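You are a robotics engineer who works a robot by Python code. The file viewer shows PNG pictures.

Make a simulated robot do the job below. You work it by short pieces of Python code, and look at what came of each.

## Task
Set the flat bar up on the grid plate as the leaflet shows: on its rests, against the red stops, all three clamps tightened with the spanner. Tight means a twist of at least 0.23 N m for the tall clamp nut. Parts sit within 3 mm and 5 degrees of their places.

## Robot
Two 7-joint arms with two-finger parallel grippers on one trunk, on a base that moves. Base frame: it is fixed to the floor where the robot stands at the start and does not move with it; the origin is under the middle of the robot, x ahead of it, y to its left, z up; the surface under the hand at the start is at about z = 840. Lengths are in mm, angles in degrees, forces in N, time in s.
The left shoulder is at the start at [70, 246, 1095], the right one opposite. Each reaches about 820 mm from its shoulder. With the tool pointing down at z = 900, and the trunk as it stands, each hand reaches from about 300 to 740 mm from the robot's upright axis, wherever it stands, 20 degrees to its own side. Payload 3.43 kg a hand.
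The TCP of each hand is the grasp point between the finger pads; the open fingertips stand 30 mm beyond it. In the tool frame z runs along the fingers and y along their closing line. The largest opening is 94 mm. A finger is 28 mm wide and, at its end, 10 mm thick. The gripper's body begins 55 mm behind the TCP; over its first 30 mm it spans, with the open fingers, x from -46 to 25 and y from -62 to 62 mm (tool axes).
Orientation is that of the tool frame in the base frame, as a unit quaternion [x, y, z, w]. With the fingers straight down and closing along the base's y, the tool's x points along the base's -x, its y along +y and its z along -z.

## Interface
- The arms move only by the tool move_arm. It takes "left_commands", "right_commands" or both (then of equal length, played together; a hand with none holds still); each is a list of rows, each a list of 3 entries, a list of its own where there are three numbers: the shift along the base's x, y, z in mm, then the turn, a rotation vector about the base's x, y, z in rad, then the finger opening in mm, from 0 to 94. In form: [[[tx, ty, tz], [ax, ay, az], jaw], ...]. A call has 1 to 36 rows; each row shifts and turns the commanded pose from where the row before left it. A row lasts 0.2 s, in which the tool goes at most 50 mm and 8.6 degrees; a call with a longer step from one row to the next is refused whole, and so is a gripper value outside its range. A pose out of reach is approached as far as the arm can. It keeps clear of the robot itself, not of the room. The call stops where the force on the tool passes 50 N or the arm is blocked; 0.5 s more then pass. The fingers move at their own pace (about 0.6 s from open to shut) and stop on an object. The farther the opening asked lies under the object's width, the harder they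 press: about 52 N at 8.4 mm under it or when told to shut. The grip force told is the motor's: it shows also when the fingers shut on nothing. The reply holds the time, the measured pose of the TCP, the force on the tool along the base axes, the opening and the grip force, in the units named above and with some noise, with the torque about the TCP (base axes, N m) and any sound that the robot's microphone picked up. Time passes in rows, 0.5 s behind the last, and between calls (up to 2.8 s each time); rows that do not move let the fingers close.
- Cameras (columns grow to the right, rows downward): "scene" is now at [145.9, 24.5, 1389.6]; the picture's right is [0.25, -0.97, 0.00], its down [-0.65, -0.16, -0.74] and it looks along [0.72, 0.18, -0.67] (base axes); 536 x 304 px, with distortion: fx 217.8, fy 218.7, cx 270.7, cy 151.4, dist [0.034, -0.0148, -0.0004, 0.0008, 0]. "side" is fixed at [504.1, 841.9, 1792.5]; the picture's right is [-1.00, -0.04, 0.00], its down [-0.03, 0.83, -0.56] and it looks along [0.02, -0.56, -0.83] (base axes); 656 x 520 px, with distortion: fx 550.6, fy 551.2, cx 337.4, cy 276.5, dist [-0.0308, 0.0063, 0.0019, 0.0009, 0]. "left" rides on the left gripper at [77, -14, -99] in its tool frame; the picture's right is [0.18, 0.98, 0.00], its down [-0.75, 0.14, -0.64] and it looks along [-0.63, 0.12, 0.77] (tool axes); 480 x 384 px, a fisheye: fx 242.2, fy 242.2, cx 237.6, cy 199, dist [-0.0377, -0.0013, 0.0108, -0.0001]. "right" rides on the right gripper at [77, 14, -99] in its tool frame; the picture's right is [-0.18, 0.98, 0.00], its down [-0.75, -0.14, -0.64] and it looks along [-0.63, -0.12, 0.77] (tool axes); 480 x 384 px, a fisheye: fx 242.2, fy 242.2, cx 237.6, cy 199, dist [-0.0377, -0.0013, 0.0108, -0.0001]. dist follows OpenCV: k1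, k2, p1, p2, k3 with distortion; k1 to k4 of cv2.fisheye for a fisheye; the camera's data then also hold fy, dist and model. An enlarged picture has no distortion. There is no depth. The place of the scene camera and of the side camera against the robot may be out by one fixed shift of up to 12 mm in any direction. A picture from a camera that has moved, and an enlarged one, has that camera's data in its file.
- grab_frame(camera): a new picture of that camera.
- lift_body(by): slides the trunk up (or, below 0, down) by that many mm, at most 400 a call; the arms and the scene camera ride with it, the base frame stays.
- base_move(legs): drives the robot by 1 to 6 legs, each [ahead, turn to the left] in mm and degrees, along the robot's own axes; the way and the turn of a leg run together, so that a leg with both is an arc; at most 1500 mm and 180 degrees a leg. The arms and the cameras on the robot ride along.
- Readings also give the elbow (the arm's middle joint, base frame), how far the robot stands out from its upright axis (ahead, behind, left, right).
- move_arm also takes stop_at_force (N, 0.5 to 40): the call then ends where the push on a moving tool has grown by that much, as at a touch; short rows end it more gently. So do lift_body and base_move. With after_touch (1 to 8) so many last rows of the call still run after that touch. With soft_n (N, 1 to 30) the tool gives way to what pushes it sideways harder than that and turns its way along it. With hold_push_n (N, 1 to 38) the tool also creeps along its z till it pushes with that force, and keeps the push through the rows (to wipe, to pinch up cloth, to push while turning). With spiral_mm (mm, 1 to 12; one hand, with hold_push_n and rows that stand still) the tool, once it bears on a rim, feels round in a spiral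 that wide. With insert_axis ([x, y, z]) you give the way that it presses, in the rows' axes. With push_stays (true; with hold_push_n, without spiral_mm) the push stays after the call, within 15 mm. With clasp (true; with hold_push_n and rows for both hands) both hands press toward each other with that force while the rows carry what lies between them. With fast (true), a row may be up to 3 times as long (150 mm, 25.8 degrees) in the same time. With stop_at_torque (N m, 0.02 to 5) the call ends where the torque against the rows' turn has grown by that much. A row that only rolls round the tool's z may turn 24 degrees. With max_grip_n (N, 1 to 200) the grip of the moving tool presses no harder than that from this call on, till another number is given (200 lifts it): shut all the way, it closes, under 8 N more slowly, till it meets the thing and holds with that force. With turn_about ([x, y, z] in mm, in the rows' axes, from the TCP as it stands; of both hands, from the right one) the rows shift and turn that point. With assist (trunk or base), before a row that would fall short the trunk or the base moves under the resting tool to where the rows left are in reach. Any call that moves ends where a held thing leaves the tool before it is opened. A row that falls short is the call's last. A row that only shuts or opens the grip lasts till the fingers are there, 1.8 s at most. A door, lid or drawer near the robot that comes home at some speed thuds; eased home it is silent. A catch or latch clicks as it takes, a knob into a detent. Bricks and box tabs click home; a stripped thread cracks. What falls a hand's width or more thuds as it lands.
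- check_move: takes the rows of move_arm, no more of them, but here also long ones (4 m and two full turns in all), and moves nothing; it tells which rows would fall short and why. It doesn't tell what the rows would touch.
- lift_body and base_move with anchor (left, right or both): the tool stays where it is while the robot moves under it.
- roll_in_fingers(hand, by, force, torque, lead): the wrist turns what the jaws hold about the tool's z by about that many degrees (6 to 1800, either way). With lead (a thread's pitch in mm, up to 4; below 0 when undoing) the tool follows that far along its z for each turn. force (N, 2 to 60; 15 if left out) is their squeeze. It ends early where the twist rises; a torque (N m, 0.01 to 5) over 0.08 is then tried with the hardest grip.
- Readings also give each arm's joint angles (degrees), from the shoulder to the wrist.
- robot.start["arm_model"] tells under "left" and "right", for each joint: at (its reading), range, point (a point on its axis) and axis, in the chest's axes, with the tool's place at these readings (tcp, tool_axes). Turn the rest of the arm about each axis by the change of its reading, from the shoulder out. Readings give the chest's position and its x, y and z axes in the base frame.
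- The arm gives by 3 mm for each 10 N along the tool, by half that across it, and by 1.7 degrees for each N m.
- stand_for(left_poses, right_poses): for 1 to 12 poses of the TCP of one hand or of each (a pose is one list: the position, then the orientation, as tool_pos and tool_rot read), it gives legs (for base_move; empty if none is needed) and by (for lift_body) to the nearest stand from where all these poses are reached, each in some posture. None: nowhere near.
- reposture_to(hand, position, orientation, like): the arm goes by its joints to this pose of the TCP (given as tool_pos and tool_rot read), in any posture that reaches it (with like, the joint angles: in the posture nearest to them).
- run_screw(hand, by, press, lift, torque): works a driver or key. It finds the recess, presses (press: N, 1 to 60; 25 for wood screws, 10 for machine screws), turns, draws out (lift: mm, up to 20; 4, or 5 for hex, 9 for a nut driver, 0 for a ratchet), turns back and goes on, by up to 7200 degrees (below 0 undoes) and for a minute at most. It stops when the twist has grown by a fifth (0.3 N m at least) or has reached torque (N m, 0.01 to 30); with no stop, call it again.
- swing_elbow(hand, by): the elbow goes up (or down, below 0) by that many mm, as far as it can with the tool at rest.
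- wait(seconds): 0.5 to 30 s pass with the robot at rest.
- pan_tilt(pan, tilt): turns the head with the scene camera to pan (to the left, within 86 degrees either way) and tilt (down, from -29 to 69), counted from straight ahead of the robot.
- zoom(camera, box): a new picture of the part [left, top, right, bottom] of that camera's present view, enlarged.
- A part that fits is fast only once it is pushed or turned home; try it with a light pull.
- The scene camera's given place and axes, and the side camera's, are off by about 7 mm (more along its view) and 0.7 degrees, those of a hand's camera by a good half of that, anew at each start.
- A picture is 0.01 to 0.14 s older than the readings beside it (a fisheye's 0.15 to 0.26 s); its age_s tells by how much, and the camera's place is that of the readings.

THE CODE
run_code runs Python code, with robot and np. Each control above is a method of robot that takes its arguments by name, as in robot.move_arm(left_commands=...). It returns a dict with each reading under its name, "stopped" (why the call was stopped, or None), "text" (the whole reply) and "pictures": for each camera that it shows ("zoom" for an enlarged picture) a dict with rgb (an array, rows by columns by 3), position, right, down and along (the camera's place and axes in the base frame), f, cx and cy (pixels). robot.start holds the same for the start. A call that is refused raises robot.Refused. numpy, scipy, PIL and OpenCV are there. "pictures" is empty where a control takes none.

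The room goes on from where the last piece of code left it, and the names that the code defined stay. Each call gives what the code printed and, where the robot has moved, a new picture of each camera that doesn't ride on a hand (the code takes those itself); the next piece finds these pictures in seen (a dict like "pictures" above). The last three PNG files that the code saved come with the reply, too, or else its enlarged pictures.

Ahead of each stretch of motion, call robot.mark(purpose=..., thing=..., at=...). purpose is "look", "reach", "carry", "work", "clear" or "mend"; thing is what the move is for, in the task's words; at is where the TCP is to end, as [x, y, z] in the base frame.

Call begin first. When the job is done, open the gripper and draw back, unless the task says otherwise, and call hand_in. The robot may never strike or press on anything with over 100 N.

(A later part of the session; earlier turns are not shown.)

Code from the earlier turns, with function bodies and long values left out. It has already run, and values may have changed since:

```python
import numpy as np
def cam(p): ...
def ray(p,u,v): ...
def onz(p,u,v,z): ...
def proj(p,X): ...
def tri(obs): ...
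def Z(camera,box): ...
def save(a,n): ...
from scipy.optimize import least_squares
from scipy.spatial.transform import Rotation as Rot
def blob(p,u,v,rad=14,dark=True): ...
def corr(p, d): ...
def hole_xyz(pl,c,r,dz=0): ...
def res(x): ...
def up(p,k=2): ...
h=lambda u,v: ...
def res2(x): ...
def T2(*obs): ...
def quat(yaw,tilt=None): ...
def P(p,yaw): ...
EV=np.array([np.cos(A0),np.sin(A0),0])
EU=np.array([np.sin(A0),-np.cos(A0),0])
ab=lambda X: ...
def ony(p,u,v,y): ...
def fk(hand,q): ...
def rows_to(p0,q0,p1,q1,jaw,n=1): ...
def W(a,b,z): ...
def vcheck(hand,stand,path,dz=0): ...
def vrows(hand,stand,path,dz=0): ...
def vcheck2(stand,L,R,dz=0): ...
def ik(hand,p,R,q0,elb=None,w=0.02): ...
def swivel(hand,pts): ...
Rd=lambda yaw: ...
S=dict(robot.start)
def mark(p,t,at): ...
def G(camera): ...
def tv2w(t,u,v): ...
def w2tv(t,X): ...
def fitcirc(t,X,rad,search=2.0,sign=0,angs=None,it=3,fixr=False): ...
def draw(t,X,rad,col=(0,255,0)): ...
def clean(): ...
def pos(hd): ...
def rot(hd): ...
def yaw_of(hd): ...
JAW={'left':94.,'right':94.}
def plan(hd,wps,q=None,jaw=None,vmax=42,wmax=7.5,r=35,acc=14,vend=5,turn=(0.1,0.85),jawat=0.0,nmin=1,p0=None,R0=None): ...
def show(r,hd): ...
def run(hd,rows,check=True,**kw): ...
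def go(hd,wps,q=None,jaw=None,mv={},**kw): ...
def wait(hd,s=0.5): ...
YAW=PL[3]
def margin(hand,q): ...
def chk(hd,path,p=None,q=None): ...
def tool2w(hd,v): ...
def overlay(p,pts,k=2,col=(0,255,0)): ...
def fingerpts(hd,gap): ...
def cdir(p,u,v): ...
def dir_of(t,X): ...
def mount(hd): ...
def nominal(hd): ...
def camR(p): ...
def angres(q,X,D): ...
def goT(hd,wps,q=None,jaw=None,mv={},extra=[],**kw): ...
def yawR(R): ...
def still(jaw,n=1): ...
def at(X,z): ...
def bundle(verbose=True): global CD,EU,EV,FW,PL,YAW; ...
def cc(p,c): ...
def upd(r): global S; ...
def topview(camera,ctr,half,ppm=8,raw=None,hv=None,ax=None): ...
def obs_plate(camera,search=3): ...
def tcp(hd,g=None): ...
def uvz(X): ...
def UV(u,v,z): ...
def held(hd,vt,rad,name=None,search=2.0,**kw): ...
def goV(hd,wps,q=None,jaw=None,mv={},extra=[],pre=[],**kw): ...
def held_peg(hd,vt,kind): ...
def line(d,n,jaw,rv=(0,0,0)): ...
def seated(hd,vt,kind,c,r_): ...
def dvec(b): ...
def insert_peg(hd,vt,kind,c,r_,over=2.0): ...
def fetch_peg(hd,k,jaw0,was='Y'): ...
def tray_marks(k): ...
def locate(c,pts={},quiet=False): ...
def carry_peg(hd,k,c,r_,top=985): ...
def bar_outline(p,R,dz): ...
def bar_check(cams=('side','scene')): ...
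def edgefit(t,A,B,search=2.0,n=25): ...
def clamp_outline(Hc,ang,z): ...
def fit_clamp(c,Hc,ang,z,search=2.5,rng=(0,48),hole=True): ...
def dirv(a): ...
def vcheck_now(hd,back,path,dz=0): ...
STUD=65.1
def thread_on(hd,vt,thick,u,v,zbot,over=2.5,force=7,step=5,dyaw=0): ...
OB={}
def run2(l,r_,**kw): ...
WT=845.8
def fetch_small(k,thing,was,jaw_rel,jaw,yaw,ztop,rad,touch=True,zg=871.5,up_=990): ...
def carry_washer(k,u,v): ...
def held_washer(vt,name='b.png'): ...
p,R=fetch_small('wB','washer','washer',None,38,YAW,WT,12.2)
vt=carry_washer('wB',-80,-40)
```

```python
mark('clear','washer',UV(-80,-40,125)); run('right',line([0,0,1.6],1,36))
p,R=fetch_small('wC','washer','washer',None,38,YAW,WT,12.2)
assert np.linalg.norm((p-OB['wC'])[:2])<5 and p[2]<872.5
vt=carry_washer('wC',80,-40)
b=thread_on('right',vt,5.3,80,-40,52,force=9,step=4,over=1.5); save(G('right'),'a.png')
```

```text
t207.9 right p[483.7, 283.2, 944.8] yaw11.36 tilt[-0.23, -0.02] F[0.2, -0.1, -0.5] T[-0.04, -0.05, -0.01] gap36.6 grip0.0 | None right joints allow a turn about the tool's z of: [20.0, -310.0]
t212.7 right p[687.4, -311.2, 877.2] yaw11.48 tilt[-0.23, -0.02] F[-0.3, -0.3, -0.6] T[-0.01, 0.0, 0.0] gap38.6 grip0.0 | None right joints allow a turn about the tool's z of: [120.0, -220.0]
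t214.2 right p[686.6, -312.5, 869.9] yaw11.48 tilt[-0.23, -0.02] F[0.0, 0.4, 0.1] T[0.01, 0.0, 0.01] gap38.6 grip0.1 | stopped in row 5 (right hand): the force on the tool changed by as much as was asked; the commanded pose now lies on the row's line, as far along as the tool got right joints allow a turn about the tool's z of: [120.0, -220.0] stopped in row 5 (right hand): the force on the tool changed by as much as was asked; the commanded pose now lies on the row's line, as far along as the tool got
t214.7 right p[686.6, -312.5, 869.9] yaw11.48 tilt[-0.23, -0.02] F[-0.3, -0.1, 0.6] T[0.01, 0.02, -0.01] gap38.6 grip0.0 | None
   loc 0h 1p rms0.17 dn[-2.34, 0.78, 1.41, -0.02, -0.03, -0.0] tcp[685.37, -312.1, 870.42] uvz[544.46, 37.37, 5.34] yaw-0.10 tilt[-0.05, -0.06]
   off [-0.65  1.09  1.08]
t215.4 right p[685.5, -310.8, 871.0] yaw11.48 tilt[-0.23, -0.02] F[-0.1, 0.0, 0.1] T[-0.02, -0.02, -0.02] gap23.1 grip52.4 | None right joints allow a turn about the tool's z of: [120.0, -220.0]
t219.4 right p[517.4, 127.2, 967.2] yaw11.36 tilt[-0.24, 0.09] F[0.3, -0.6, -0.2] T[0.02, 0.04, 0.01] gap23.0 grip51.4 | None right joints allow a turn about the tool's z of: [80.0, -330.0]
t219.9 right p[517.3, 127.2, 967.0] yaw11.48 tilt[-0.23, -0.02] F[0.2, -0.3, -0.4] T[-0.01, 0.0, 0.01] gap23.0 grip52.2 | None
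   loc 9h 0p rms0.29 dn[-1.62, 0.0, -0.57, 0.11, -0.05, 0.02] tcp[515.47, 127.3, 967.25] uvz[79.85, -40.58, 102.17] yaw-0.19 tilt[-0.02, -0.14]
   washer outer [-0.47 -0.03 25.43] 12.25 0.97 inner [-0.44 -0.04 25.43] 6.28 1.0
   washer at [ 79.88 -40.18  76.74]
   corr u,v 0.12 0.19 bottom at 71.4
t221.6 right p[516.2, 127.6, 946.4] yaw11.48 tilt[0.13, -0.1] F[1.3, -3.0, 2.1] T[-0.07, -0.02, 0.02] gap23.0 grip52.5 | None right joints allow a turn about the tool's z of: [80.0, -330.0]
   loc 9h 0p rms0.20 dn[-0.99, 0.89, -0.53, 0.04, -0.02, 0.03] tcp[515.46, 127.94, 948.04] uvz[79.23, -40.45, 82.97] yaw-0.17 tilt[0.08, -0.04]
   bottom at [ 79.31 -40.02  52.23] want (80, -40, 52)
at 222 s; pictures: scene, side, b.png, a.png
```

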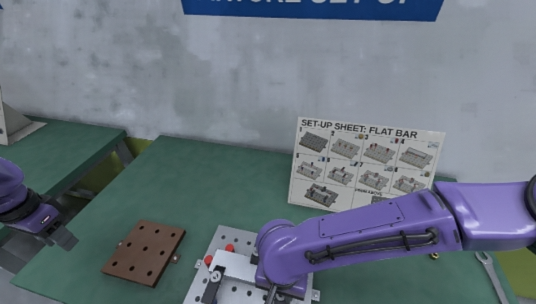

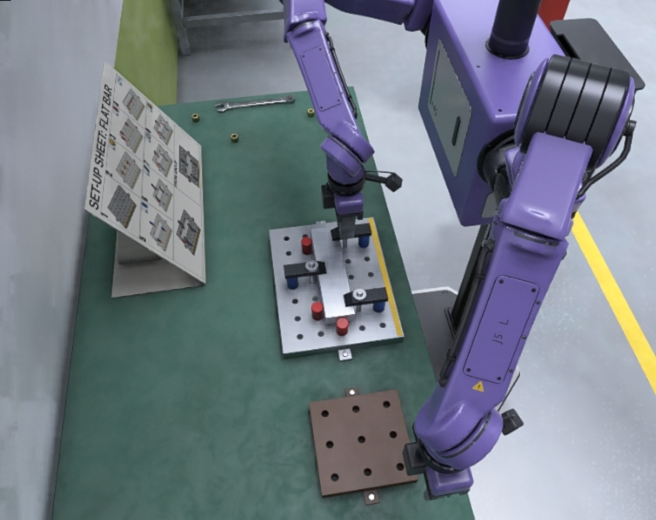

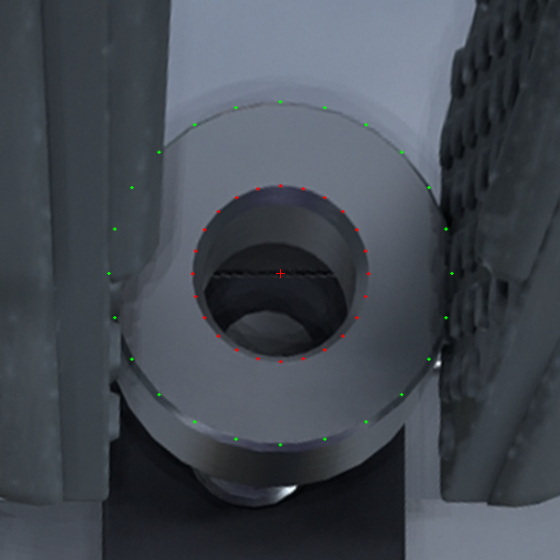

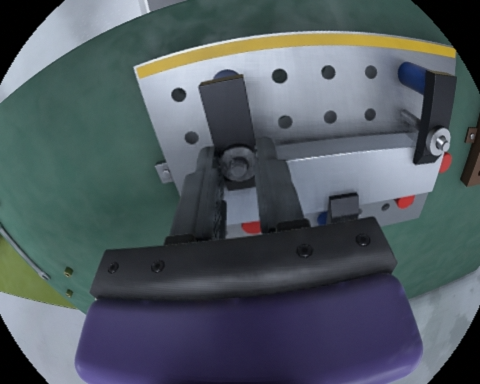

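```python
def fithex(t,X,ang,ap=8.4,search=1.5,edges=range(6),fixap=False):
    """ang: world angle of a flat's normal"""
    X=np.array(X,float)
    for it in range(3):
        Pn=[]
        for k in edges:
            nrm=dirv(ang+60*k); d=np.cross(nrm,[0,0,1]); A=X+ap*nrm-3.3*d; B=X+ap*nrm+3.3*d
            e=edgefit(t,A,B,search=search if it==0 else 0.6,n=9)
            Pn+=[(k,A+(B-A)*f+ee*np.cross([0,0,1],d)) for f,ee in zip(np.linspace(0,1,9),e)]
        def f(x): return np.array([(Q-[x[0],x[1],X[2]])@dirv(x[2]+60*k)-(ap if fixap else x[3]) for k,Q in Pn])
        s=least_squares(f,[X[0],X[1],ang,ap],loss='cauchy',f_scale=0.12); X=np.array([s.x[0],s.x[1],X[2]]); ang=s.x[2]; ap=ap if fixap else s.x[3]
    for k in range(6): draw(t,X+ap/np.cos(np.pi/6)*dirv(ang+30+60*k),0.02)
    return X,ang,ap,float((np.abs(s.fun)<0.2).mean())
NT=855.2; NA={}
ims=[]
for k,vx in(('nutA',37),('nutB',40.5),('nutC',3.5)):
    t=topview('side',at(OB[k],NT),16,ppm=14); X,a,ap,fr=fithex(t,at(OB[k],NT),YAW-60+vx); print(k,X.round(2),OB[k].round(2),round(a,1),round(ap,2),fr); NA[k]=a; ims.append(t['ov'])
save(np.hstack(ims),'c.png')
def near(a,ref,per=60): return a+per*np.round((ref-a)/per)
mark('clear','washer',UV(80,-40,125)); run('right',line([0,0,1.2],1,36))
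yN=near(NA['nutB']-90,YAW+15); print(yN)
p,R=fetch_small('nutB','nut','washer',None,32,yN,NT,5.3,touch=False,zg=874)
t=topview('right',at(OB['nutB'],NT),20,ppm=14); X,a,ap,fr=fithex(t,at(OB['nutB'],NT),NA['nutB']); print(X.round(2),a,ap,fr); save(t['ov'],'b.png')
```

```text
nutA [ 920.8  -289.79  855.2 ] [ 921.18 -290.43  854.67] -12.0 8.5 0.9259259259259259
nutB [ 806.8  -216.81  855.2 ] [ 807.07 -217.04  855.05] -7.9 8.46 0.9444444444444444
nutC [ 621.26 -322.9   855.2 ] [ 621.98 -323.32  854.95] -44.4 8.08 0.8703703703703703
t222.3 right p[515.8, 127.6, 947.6] yaw11.48 tilt[0.01, -0.11] F[0.1, 0.6, -0.3] T[0.03, 0.01, 0.0] gap36.0 grip0.0 | None right joints allow a turn about the tool's z of: [80.0, -330.0]
22.05810886771866
t226.1 right p[810.3, -218.7, 878.4] yaw22.01 tilt[0.11, 0.02] F[-0.2, -0.2, 0.2] T[0.04, 0.01, 0.0] gap32.0 grip0.1 | None right joints allow a turn about the tool's z of: [210.0, -210.0]
t226.6 right p[809.8, -218.6, 877.9] yaw22.01 tilt[0.22, 0.04] F[0.1, 0.3, 0.1] T[0.01, 0.05, 0.02] gap32.0 grip0.2 | None
   loc 0h 1p rms0.03 dn[-1.48, 0.8, -0.37, -0.02, -0.02, -0.0] tcp[809.06, -217.35, 876.94] uvz[476.56, 177.6, 11.86] yaw10.45 tilt[-0.07, 0.18]
   off [-1.99  0.31 -2.94]
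[ 807.05 -217.07  855.2 ] -7.993818950150191 8.49646786372614 0.8333333333333334
at 227 s; pictures: scene, side, c.png, b.png
```

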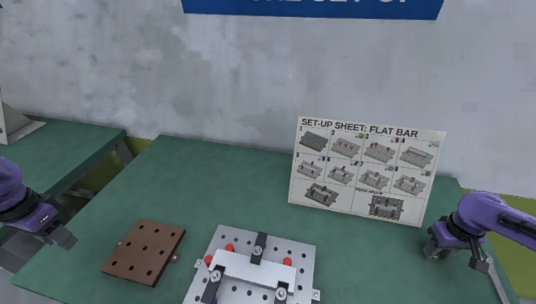

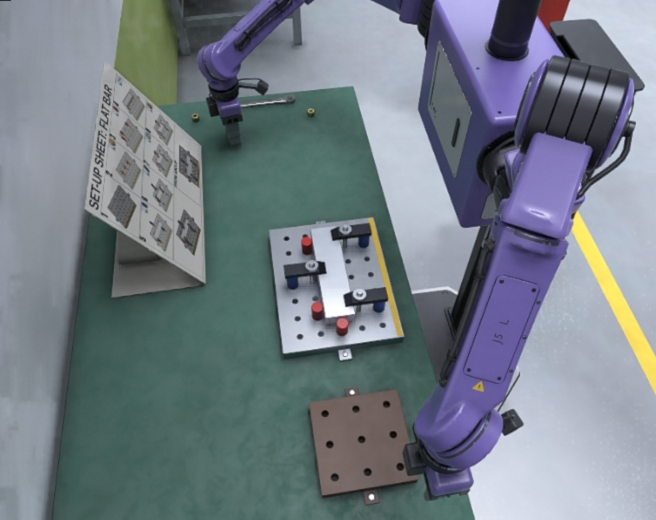

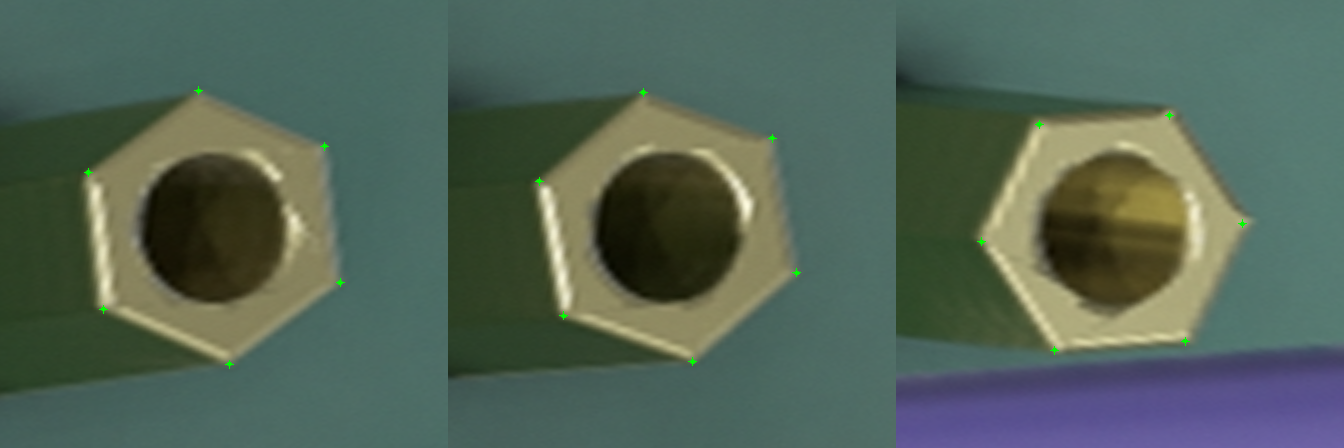

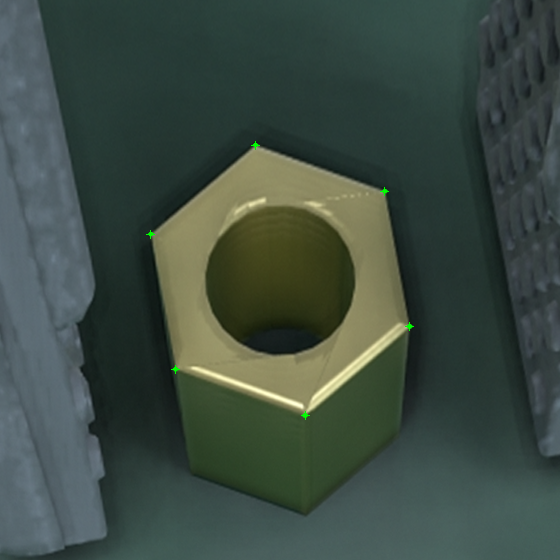

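```python
def held_nut(vt,name='b.png'):
    p,R=tcp('right'); X0=p+R.apply(vt); y=yawR(R); t=topview('right',X0,18,ppm=16,ax=(dirv(y-90),dirv(y)))
    X2,r2,f2=fitcirc(t,X0,5.3,search=2.0)
    X,a,ap,fr=fithex(t,X2,y+30,search=0.8,edges=(0,2,3,5))
    print('   nut hex',R.inv().apply(X-p).round(2),'ang',round(a-y-30,2),'ap',round(ap,2),round(fr,2),'bore',R.inv().apply(X2-p).round(2),round(r2,2),round(f2,2))
    save(draw(t,X2,r2,(255,0,0)),name); return R.inv().apply(X2-p)
def carry_nut(k,u,v,yN,yend):
    p,R=tcp('right'); g=at(OB[k],874); mark('reach','nut',g)
    run('right',line(g-p,1,32,rv=[0,0,np.radians(yN-yawR(R))])+still(0))
    p,R=locate('right',pts={k:(at(OB[k],NT),5.3)}); vt=R.inv().apply(at(OB[k],NT)-p); print('   vt',vt.round(2))
    mark('carry','nut',UV(u,v,STUD+32))
    hov=UV(u,v,STUD+5+15+vt[2])
    goV('right',[at(p,990),at(hov,990),hov],quat(yend),r=35,vend=3,acc=11,turn=(0.08,0.93),wmax=8.4,vmax=34)
    wait('right'); p,R=locate('right'); vt=held_nut(vt); print('   nut at',uvz(p+R.apply(vt)).round(2)); return vt
vt=carry_nut('nutB',0,40,yN,YAW+140); save(up(G('right')),'a.png')
```

```text
t227.3 right p[807.8, -216.1, 875.7] yaw22.01 tilt[0.22, 0.04] F[-0.3, -1.3, 3.0] T[0.02, 0.02, -0.03] gap16.2 grip51.8 | None right joints allow a turn about the tool's z of: [210.0, -210.0]
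   loc 0h 1p rms0.05 dn[0.59, 0.59, 0.45, -0.01, 0.01, 0.0] tcp[807.51, -216.75, 875.87] uvz[475.66, 176.21, 10.8] yaw10.43 tilt[-0.02, 0.17]
   vt [ 0.58 -0.1  20.67]
t232.1 right p[579.5, 220.5, 967.9] yaw151.87 tilt[0.06, -0.25] F[0.5, 0.0, -0.5] T[-0.01, 0.01, -0.01] gap16.2 grip51.4 | None right joints allow a turn about the tool's z of: [220.0, -160.0]
t232.6 right p[579.6, 220.4, 968.0] yaw151.87 tilt[0.17, -0.28] F[0.5, -0.6, -0.3] T[0.0, 0.01, -0.04] gap16.2 grip51.7 | None
   loc 10h 0p rms0.24 dn[1.15, 1.34, -0.58, 0.01, 0.04, -0.04] tcp[578.38, 220.59, 967.97] uvz[1.14, 39.83, 102.89] yaw140.29 tilt[0.29, 0.15]
   nut hex [ 0.63 -0.07 20.67] ang -0.18 ap 8.47 0.78 bore [ 0.33 -0.15 20.67] 5.53 0.62
   nut at [ 1.34 40.24 82.23]
at 233 s; pictures: scene, side, b.png, a.png
```

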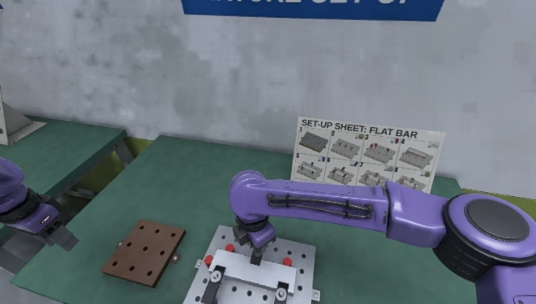

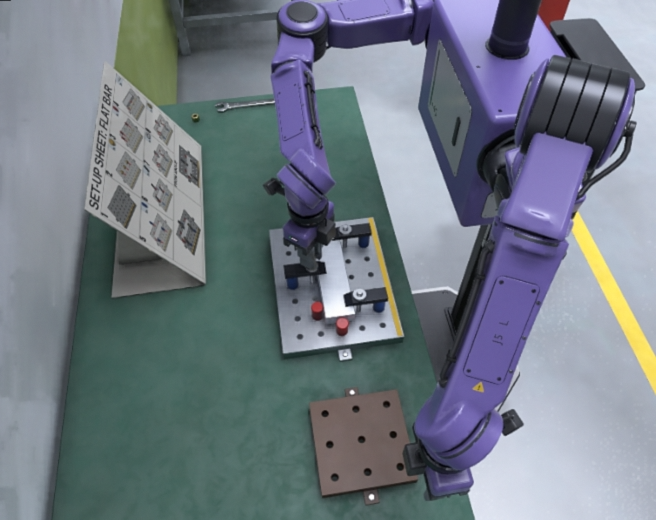

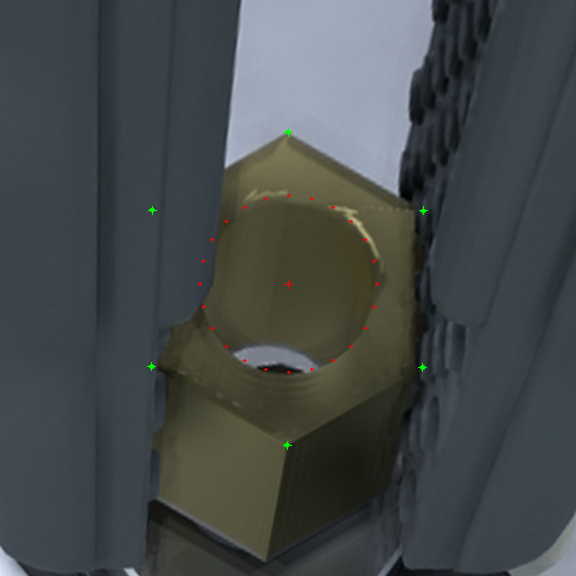

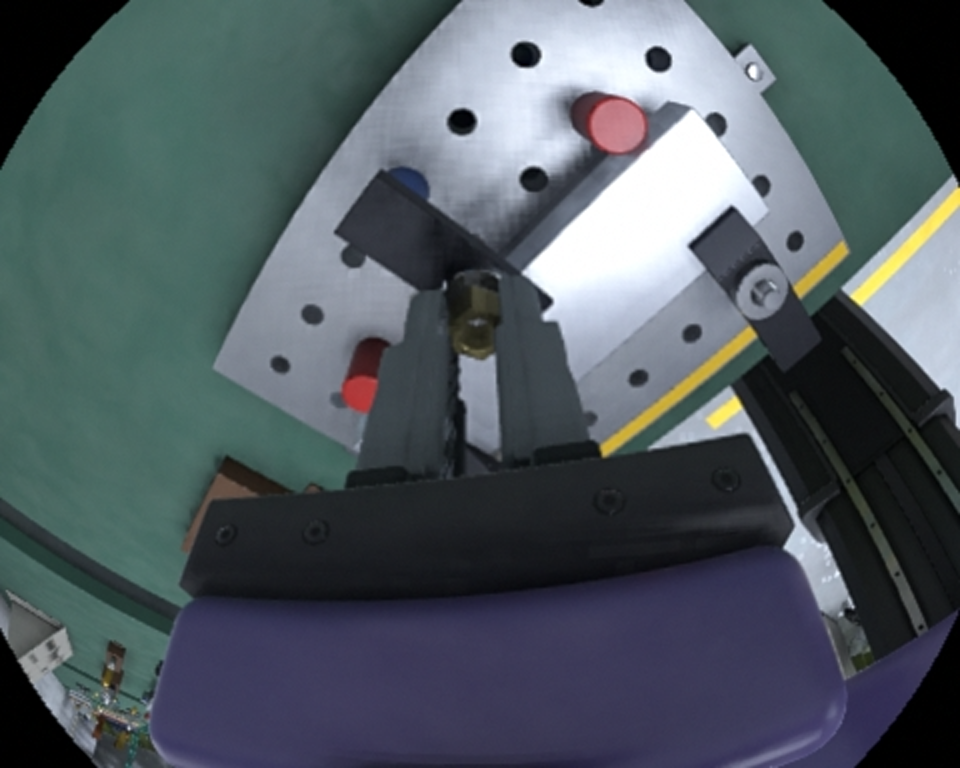

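```python
vt=np.array([0.6,-0.07,20.67])
def upright(R):
    z=R.as_matrix()[:,2]; return np.cross(z,[0,0,-1])
def set_nut(vt,u,v):
    p,R=tcp('right'); rv=upright(R); R2=Rot.from_rotvec(rv)*R
    b=p+R2.apply(vt+[0,0,15]); d=UV(u,v,0)-b; d[2]=0; hgt=uvz(b)[2]; print('   corr',(d@EU).round(2),(d@EV).round(2),'bottom',round(hgt,1))
    L=hgt-STUD+6
    r=run('right',line(d,1,0,rv=rv)+line([0,0,-L],int(np.ceil(L/1.5)),0)+still(0,1),stop_at_force=4)
    wait('right'); p,R=locate('right'); b=uvz(p+R.apply(vt+[0,0,15])); print('   nut bottom at',b.round(2)); return b
b=set_nut(vt,0,40)
locate('side',quiet=True); save(up(Z('side',[285,240,340,290]),1),'a.png'); save(Z('right',[205,125,275,195]),'b.png')
```

```text
corr -1.47 -0.34 bottom 67.2
t234.2 right p[576.7, 221.7, 964.0] yaw151.87 tilt[0.06, 0.22] F[-0.9, -0.3, 0.1] T[-0.03, 0.08, 0.03] gap16.2 grip52.3 | stopped in row 6 (right hand): the force on the tool changed by as much as was asked; the commanded pose now lies on the row's line, as far along as the tool got right joints allow a turn about the tool's z of: [220.0, -160.0] stopped in row 6 (right hand): the force on the tool changed by as much as was asked; the commanded pose now lies on the row's line, as far along as the tool got
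t234.7 right p[576.7, 221.7, 964.0] yaw151.87 tilt[0.06, 0.22] F[0.8, -0.4, 0.1] T[-0.03, 0.04, 0.0] gap16.2 grip52.1 | None
   loc 9h 0p rms0.13 dn[-0.32, 0.21, -0.85, 0.01, 0.02, 0.05] tcp[577.68, 221.88, 964.71] uvz[-0.26, 39.41, 99.64] yaw140.29 tilt[-0.1, -0.03]
   nut bottom at [ 0.   39.89 63.97]
at 235 s; pictures: scene, side, a.png, b.png
```

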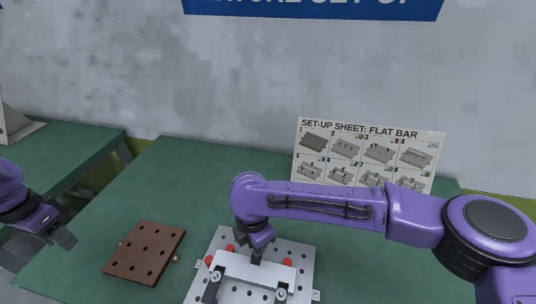

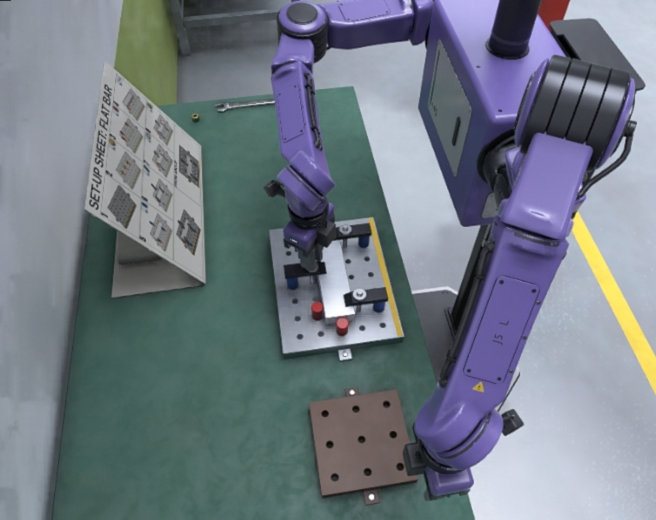

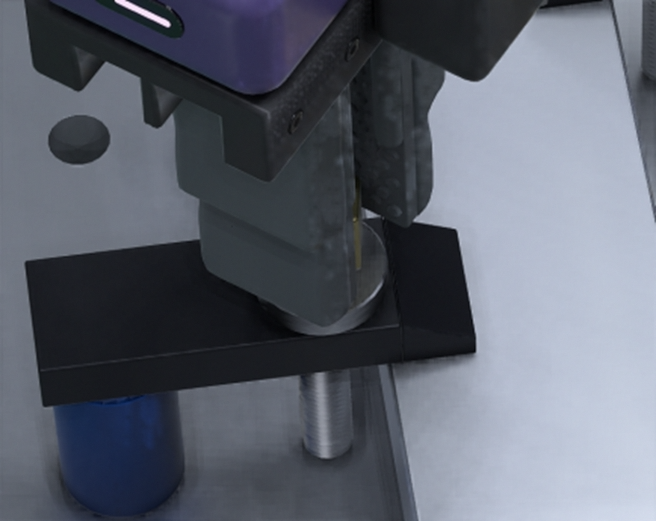

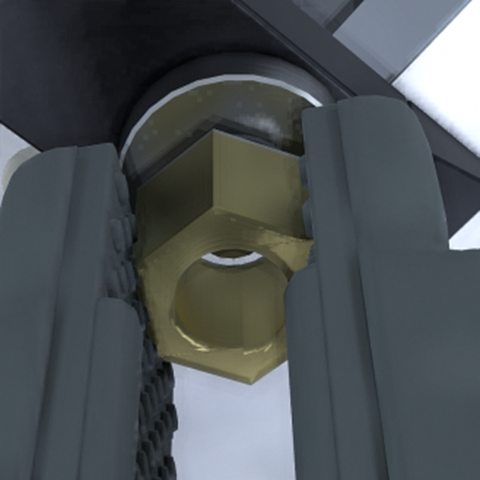

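```python
def spin(deg,jaw,step=20,dz=0):
    n_=int(np.ceil(abs(deg)/step)); return [[[0,0,dz/n_],[0,0,-np.radians(deg/n_)],float(jaw)] for _ in range(n_)]
p,R=tcp('right'); mark('work','nut',p-[0,0,1])
r=run('right',still(0,2)+spin(200,0),hold_push_n=4,stop_at_torque=0.15,turn_about=R.apply([0.6,-0.07,0]).tolist())
wait('right'); p,R=locate('right'); v2=held_nut(vt); print(uvz(p+R.apply(vt+[0,0,15])))
```

```text
t237.7 right p[579.7, 221.2, 962.8] yaw-48.05 tilt[0.06, -0.15] F[-0.6, -3.9, 5.6] T[-0.01, 0.04, 0.04] gap16.2 grip51.7 | None right joints allow a turn about the tool's z of: [0.0, -360.0]
t238.2 right p[579.7, 221.2, 962.8] yaw-48.16 tilt[0.06, -0.15] F[-2.4, -4.1, 6.0] T[-0.04, 0.06, 0.05] gap16.2 grip51.8 | None
   loc 7h 0p rms0.13 dn[0.89, 0.3, 0.51, 0.02, 0.02, 0.01] tcp[578.79, 221.5, 964.0] uvz[0.33, 40.42, 98.93] yaw-59.82 tilt[0.22, 0.05]
   nut hex [ 0.32 -0.05 20.67] ang 0.15 ap 8.17 0.67 bore [ 0.66 -0.07 20.67] 5.38 0.76
[-2.08790789e-02  4.00865124e+01  6.32561431e+01]
at 238 s; pictures: scene, side, b.png
```

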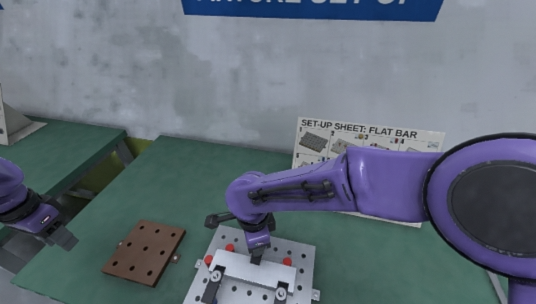

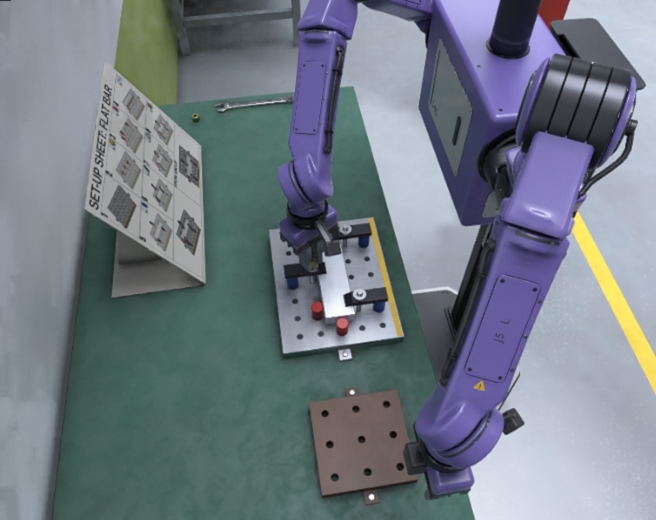

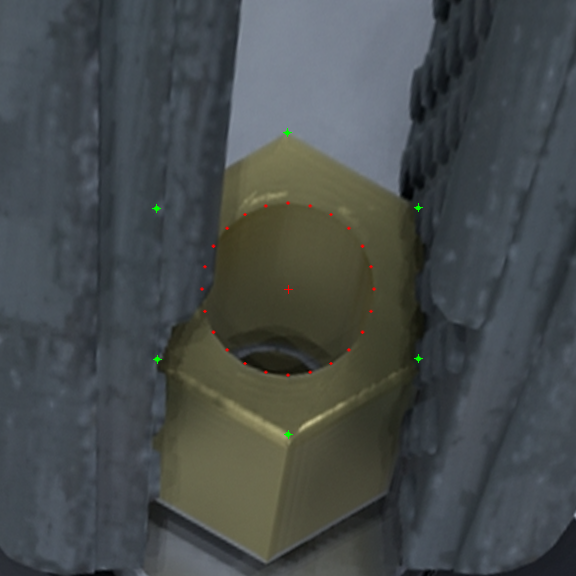

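```python
p,R=tcp('right'); mark('work','nut',p)
r=run('right',line([-0.25,-0.6,3.0],2,0)+still(0,3))
p,R=locate('right'); print(uvz(p+R.apply(vt+[0,0,15])))
save(G('right'),'a.png')
```

```text
t239.3 right p[579.7, 221.2, 962.8] yaw-48.05 tilt[0.01, -0.26] F[-0.3, -3.3, -5.5] T[0.05, -0.02, 0.02] gap16.2 grip52.2 | None right joints allow a turn about the tool's z of: [0.0, -360.0]
   loc 7h 0p rms0.12 dn[0.89, 0.35, 0.54, 0.01, 0.02, 0.02] tcp[578.77, 221.53, 964.03] uvz[0.3, 40.4, 98.96] yaw-59.69 tilt[0.23, 0.05]
[-3.95210257e-02  4.00713846e+01  6.32850129e+01]
at 239 s; pictures: scene, side, a.png
```

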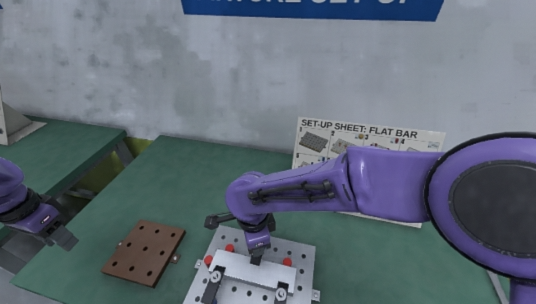

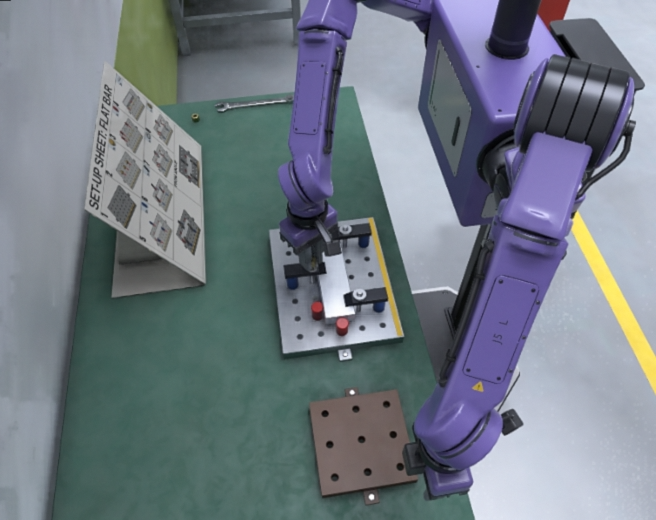

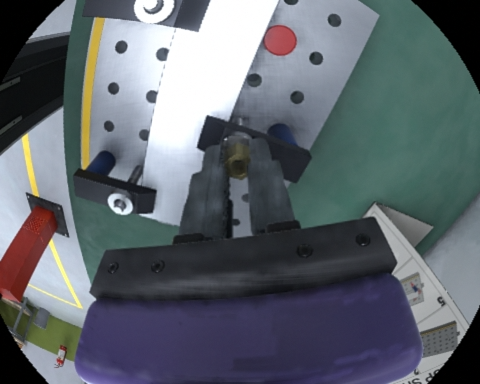

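```python
def rewind(u,v,deg,dz=None):
    p,R=tcp('right'); F=np.array(S['right_ft_force']); d=UV(u,v,0)-p; d[2]=0
    d=d+F*[0.15,0.15,0.3]
    rows=still(27)+spin(-deg,27,step=23)
    rows[0][0]=(F*[0.15,0.15,0.3]).tolist()
    rows=[[ (d).tolist(),[0,0,0],27.]]+still(27,2)+spin(-deg,27,step=23)
    run('right',rows); wait('right'); return locate('right')
mark('work','nut',UV(0,40,93))
p,R=rewind(0,40,180)
print(uvz(p))
r=upd(robot.roll_in_fingers(hand='right',by=720,lead=1.5,force=15)); show(r,'right'); JAW['right']=S['right_finger_gap']
wait('right'); p,R=locate('right')
save(Z('right',[205,125,275,195]),'b.png'); save(Z('side',[285,240,340,290]),'a.png')
```

```text
t242.1 right p[579.0, 222.6, 961.7] yaw132.20 tilt[-0.26, -0.01] F[-0.5, 0.5, -0.6] T[-0.01, 0.02, 0.03] gap27.0 grip0.0 | None right joints allow a turn about the tool's z of: [170.0, -180.0]
t242.6 right p[579.0, 222.5, 961.6] yaw132.10 tilt[-0.31, 0.14] F[-0.1, 0.3, 0.4] T[0.0, -0.02, 0.04] gap27.0 grip0.0 | None
   loc 11h 0p rms0.21 dn[-1.13, 1.04, -0.77, -0.02, 0.05, -0.01] tcp[578.65, 222.64, 963.62] uvz[-0.81, 40.5, 98.54] yaw120.46 tilt[-0.03, -0.26]
[-0.80994251 40.50338465 98.53991521]
t294.0 right p[579.1, 222.4, 957.2] yaw131.74 tilt[-0.32, 0.4] F[-0.1, -0.2, 0.0] T[0.02, 0.01, -0.01] gap26.5 grip0.1 | None fingers rolled: 720.0 strokes: 6
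t294.5 right p[579.2, 222.3, 957.1] yaw131.74 tilt[-0.32, 0.4] F[-0.7, 0.0, 0.0] T[-0.01, 0.01, 0.02] gap26.5 grip0.1 | None
   loc 11h 0p rms0.12 dn[0.38, -1.16, -1.41, 0.03, -0.01, 0.06] tcp[578.28, 221.92, 959.0] uvz[-0.18, 40.0, 93.93] yaw120.11 tilt[-0.34, -0.3]
at 295 s; pictures: scene, side, b.png, a.png
```

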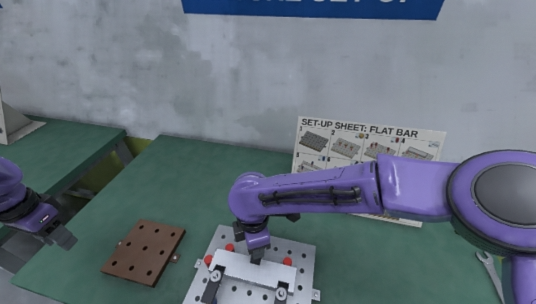

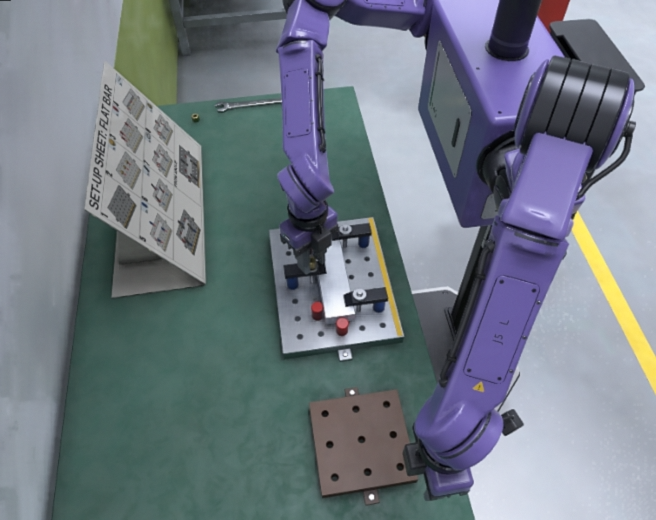

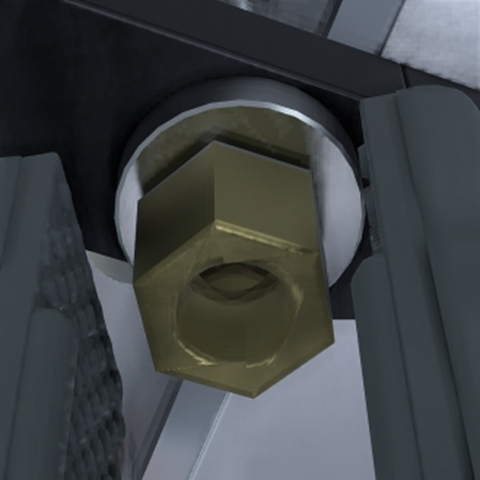

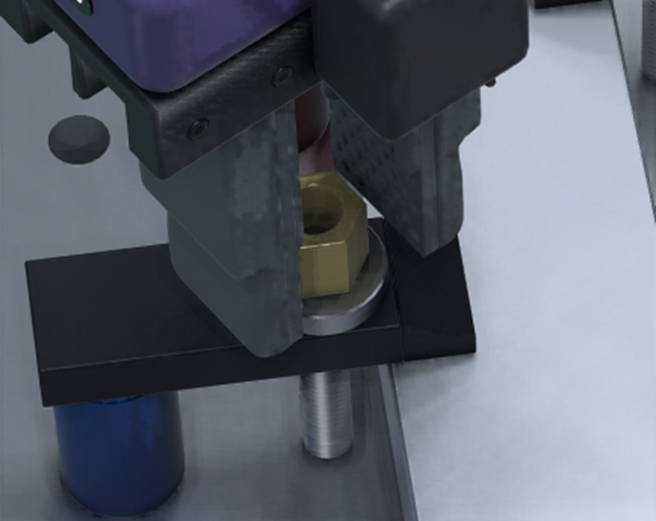

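```python
def nut_state(c,u,v,z0,ang0=None,name='b.png',edges=range(6)):
    X0=UV(u,v,z0); t=topview(c,X0,18,ppm=16)
    if ang0 is None:
        best=None
        for a0 in range(0,60,10):
            t.pop('ov',None); o=fithex(t,X0,a0,search=2.0,edges=edges)
            if best is None or (o[3]>best[3] and 7.9<o[2]<8.8): best=o
        X0,ang0=best[0],best[1]
    t.pop('ov',None); X,a,ap,fr=fithex(t,X0,ang0,search=1.5,edges=edges)
    X2,r2,f2=fitcirc(t,X,5.35,search=0.6); save(draw(t,X2,r2,(255,0,0)),name)
    out=[]
    for Y in (X,X2):
        o=t['zc']['position']; d=Y-o; A=UV(u,v,0); s=((A-o)[:2]@d[:2])/(d[:2]@d[:2]); Q=o+s*d; out.append(uvz(Q).round(2))
    print('   nut',c,'hex',out[0],'normal',round(a%60,2),'ap',round(ap,2),round(fr,2),'bore',out[1],round(r2,2),round(f2,2))
    return out[0][2],a%60
zt,a=nut_state('right',0,40,74.5,yawR(R)+30)
locate('side',quiet=True)
t=topview('side',UV(0,40,57.3),20,ppm=16); X,rr,fr=fitcirc(t,UV(0,40,57.3),12.1,search=1.5,angs=range(200,330,3),fixr=True); print(uvz(X)); save(draw(t,X,rr),'a.png')
```

```text
nut right hex [3.000e-02 3.993e+01 7.498e+01] normal 41.76 ap 8.59 0.85 bore [3.000e-02 3.993e+01 7.538e+01] 5.57 0.89
[ 0.60288057 38.89516566 57.3       ]
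at 295 s; pictures: b.png, a.png
```

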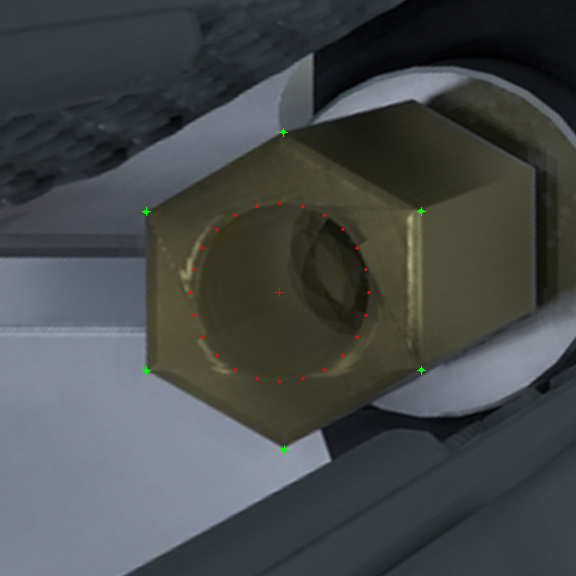

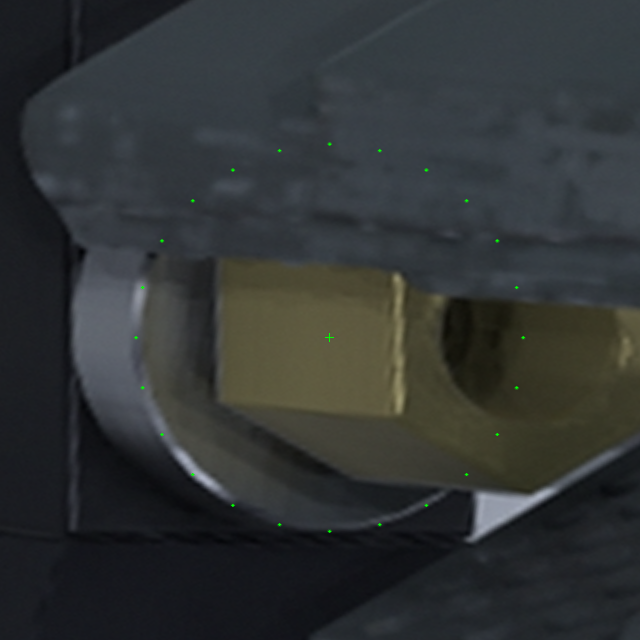

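```python
print(S['right_joint angles'])
p,R=tcp('right'); mark('work','nut',UV(0,40,93))
d=UV(0,40,94.6)-p
r=run('right',[[d.tolist(),upright(R).tolist(),27.]]+still(0)+spin(120,0,step=20,dz=-0.5)+still(0),max_grip_n=15,stop_at_torque=0.08)
if not r['stopped']:
    r=run('right',still(27)+spin(-240,27,step=24)+still(27)+still(0)+spin(240,0,step=20,dz=-1.0)+still(0),stop_at_torque=0.08)
wait('right'); p,R=locate('right'); print(S['right_joint angles'])
zt,a=nut_state('right',0,40,73.7,yawR(R)+30,edges=(0,2,3,5)); save(Z('right',[205,125,275,195]),'a.png')
```

```text
[112.3, -8.9, 61.9, 87.8, -43.1, -72.3, -16.4]
t297.3 right p[579.8, 222.7, 959.1] yaw11.71 tilt[0.23, 0.02] F[2.6, 0.7, 1.4] T[0.0, -0.05, 0.01] gap16.3 grip10.7 | None right joints allow a turn about the tool's z of: [20.0, -300.0]
t304.3 right p[578.1, 222.6, 956.0] yaw11.36 tilt[0.1, 0.13] F[0.5, 0.4, 1.8] T[0.04, -0.03, 0.0] gap16.4 grip14.1 | None right joints allow a turn about the tool's z of: [20.0, -300.0]
t304.8 right p[578.1, 222.6, 956.0] yaw11.71 tilt[-0.01, 0.11] F[1.0, -0.7, 0.8] T[0.03, -0.02, 0.01] gap16.4 grip14.3 | None
   loc 8h 0p rms0.30 dn[-2.01, 0.81, 0.77, -0.03, -0.16, -0.01] tcp[578.04, 221.82, 957.88] uvz[-0.13, 39.75, 92.81] yaw-0.02 tilt[-0.09, -0.01]
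[122.0, -15.2, 53.3, 87.7, -31.3, -62.3, 94.0]
   nut right hex [-0.16 40.03 73.79] normal 41.94 ap 8.33 0.92 bore [-0.08 40.01 73.49] 5.35 0.96
at 305 s; pictures: scene, side, b.png, a.png
```

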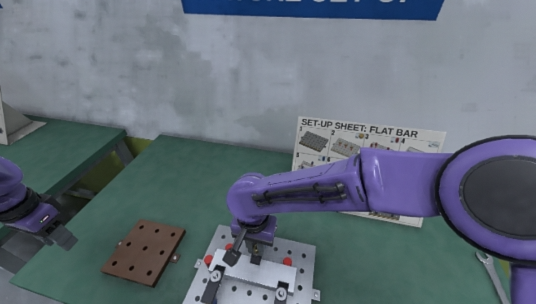

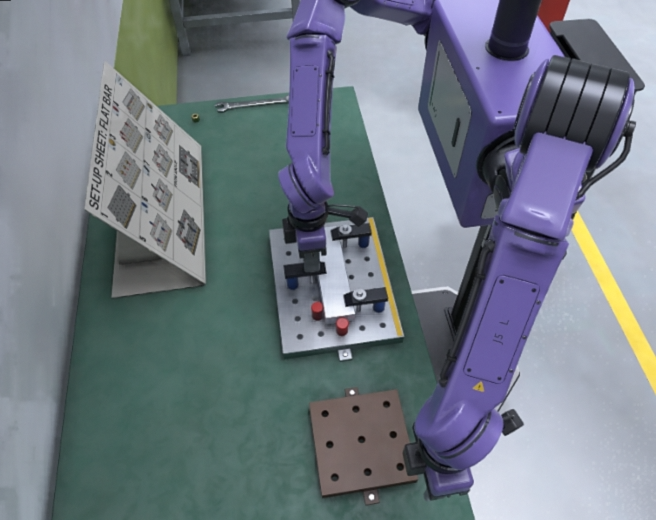

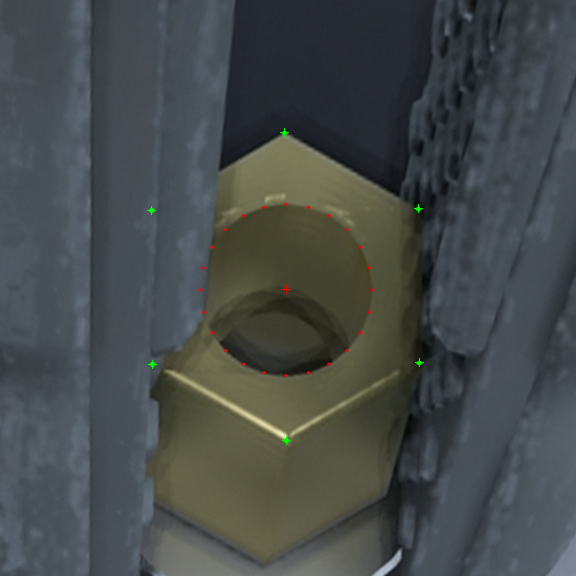

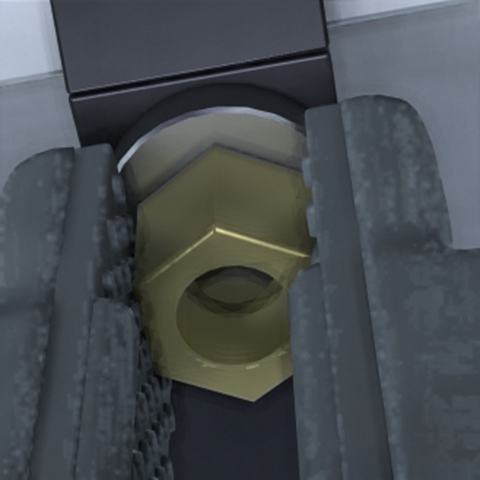

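```python
r=run('right',still(27)+spin(-240,27,step=24)+still(27)+still(0),stop_at_torque=0.08)
r=run('right',spin(240,0,step=10,dz=-1.0)+still(0,2),stop_at_torque=0.06)
wait('right'); p,R=locate('right'); print(S['right_joint angles'])
zt,a=nut_state('right',0,40,72.7,yawR(R)+30,edges=(0,2,3,5)); save(Z('right',[205,125,275,195]),'a.png')
```

```text
t308.5 right p[578.7, 223.1, 955.6] yaw-107.98 tilt[0.04, -0.25] F[2.8, -0.8, 1.4] T[0.08, -0.09, 0.02] gap16.5 grip11.2 | None right joints allow a turn about the tool's z of: [270.0, -60.0]
t312.2 right p[579.9, 221.1, 956.6] yaw106.26 tilt[-0.09, 0.07] F[2.1, 0.0, 0.0] T[0.02, -0.04, -0.06] gap16.5 grip11.1 | stopped in row 16 (right hand): the torque grew by the amount asked; the commanded pose is now the measured one right joints allow a turn about the tool's z of: [120.0, -200.0] stopped in row 16 (right hand): the torque grew by the amount asked; the commanded pose is now the measured one
t312.7 right p[579.9, 221.1, 956.6] yaw106.51 tilt[-0.18, 0.14] F[1.9, 0.0, 0.9] T[-0.04, 0.0, -0.07] gap16.5 grip10.5 | None
   loc 6h 0p rms0.19 dn[-0.41, 0.49, -0.6, 0.01, -0.0, 0.06] tcp[578.29, 221.32, 956.83] uvz[0.4, 39.89, 91.75] yaw94.84 tilt[-0.12, -0.05]
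[105.4, -6.1, 67.3, 87.7, -49.8, -79.3, 14.3]
   nut right hex [ 0.   40.   73.26] normal 16.37 ap 8.31 0.75 bore [-0.   39.96 72.91] 5.4 0.76
at 313 s; pictures: scene, side, b.png, a.png
```

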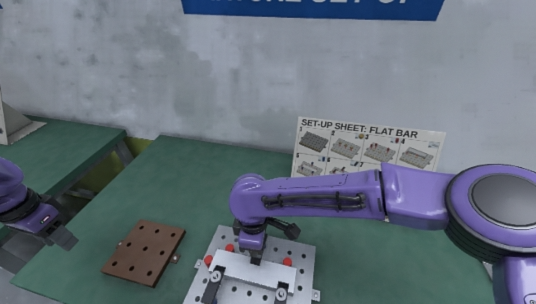

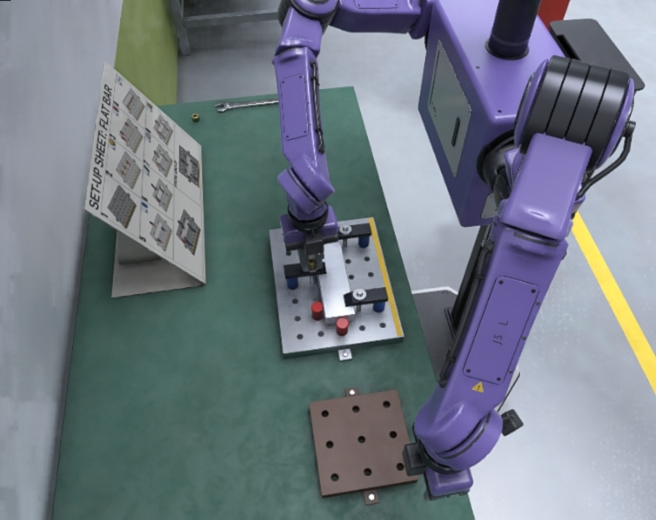

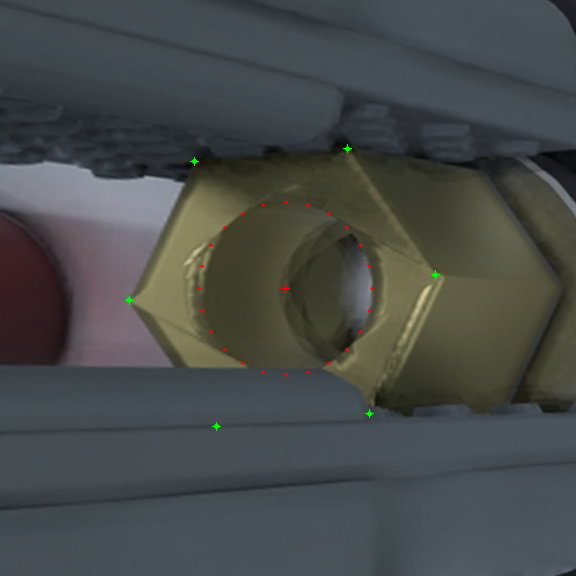

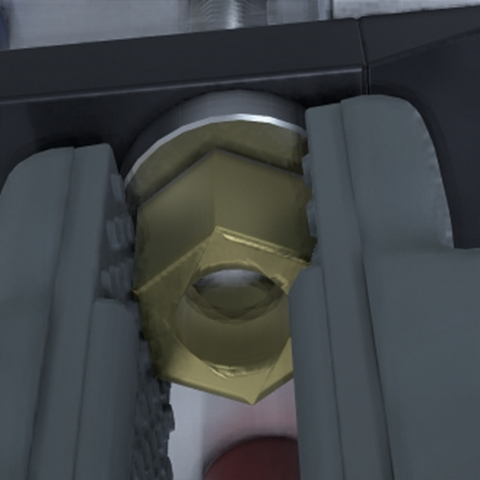

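```python
r=upd(robot.roll_in_fingers(hand='right',by=480,lead=1.5,force=12)); show(r,'right'); JAW['right']=S['right_finger_gap']
wait('right'); p,R=locate('right')
zt,a=nut_state('right',0,40,72.4); save(Z('right',[205,125,275,195]),'a.png'); save(Z('side',[285,240,340,290]),'c.png')
```

```text
t335.8 right p[579.3, 223.1, 956.5] yaw115.83 tilt[-0.18, -0.29] F[0.8, 0.3, -0.7] T[0.0, 0.0, -0.02] gap27.0 grip0.1 | it turns too hard, or the strokes slip, at about 0.46 N m fingers rolled: 50.0 strokes: 4 stopped: it turns too hard, or the strokes slip, at about 0.46 N m
t336.3 right p[579.3, 223.0, 956.5] yaw115.83 tilt[-0.18, -0.29] F[-0.1, -0.3, 0.5] T[0.02, -0.01, 0.0] gap27.0 grip0.0 | None
   loc 7h 0p rms0.11 dn[-0.26, -0.54, -0.37, 0.05, -0.02, 0.07] tcp[578.21, 222.18, 956.67] uvz[-0.45, 39.98, 91.6] yaw104.20 tilt[0.27, -0.05]
   nut right hex [1.000e-02 3.992e+01 7.278e+01] normal 24.66 ap 8.54 0.78 bore [1.000e-02 3.992e+01 7.325e+01] 5.65 0.83
at 336 s; pictures: scene, side, b.png, a.png, c.png
```

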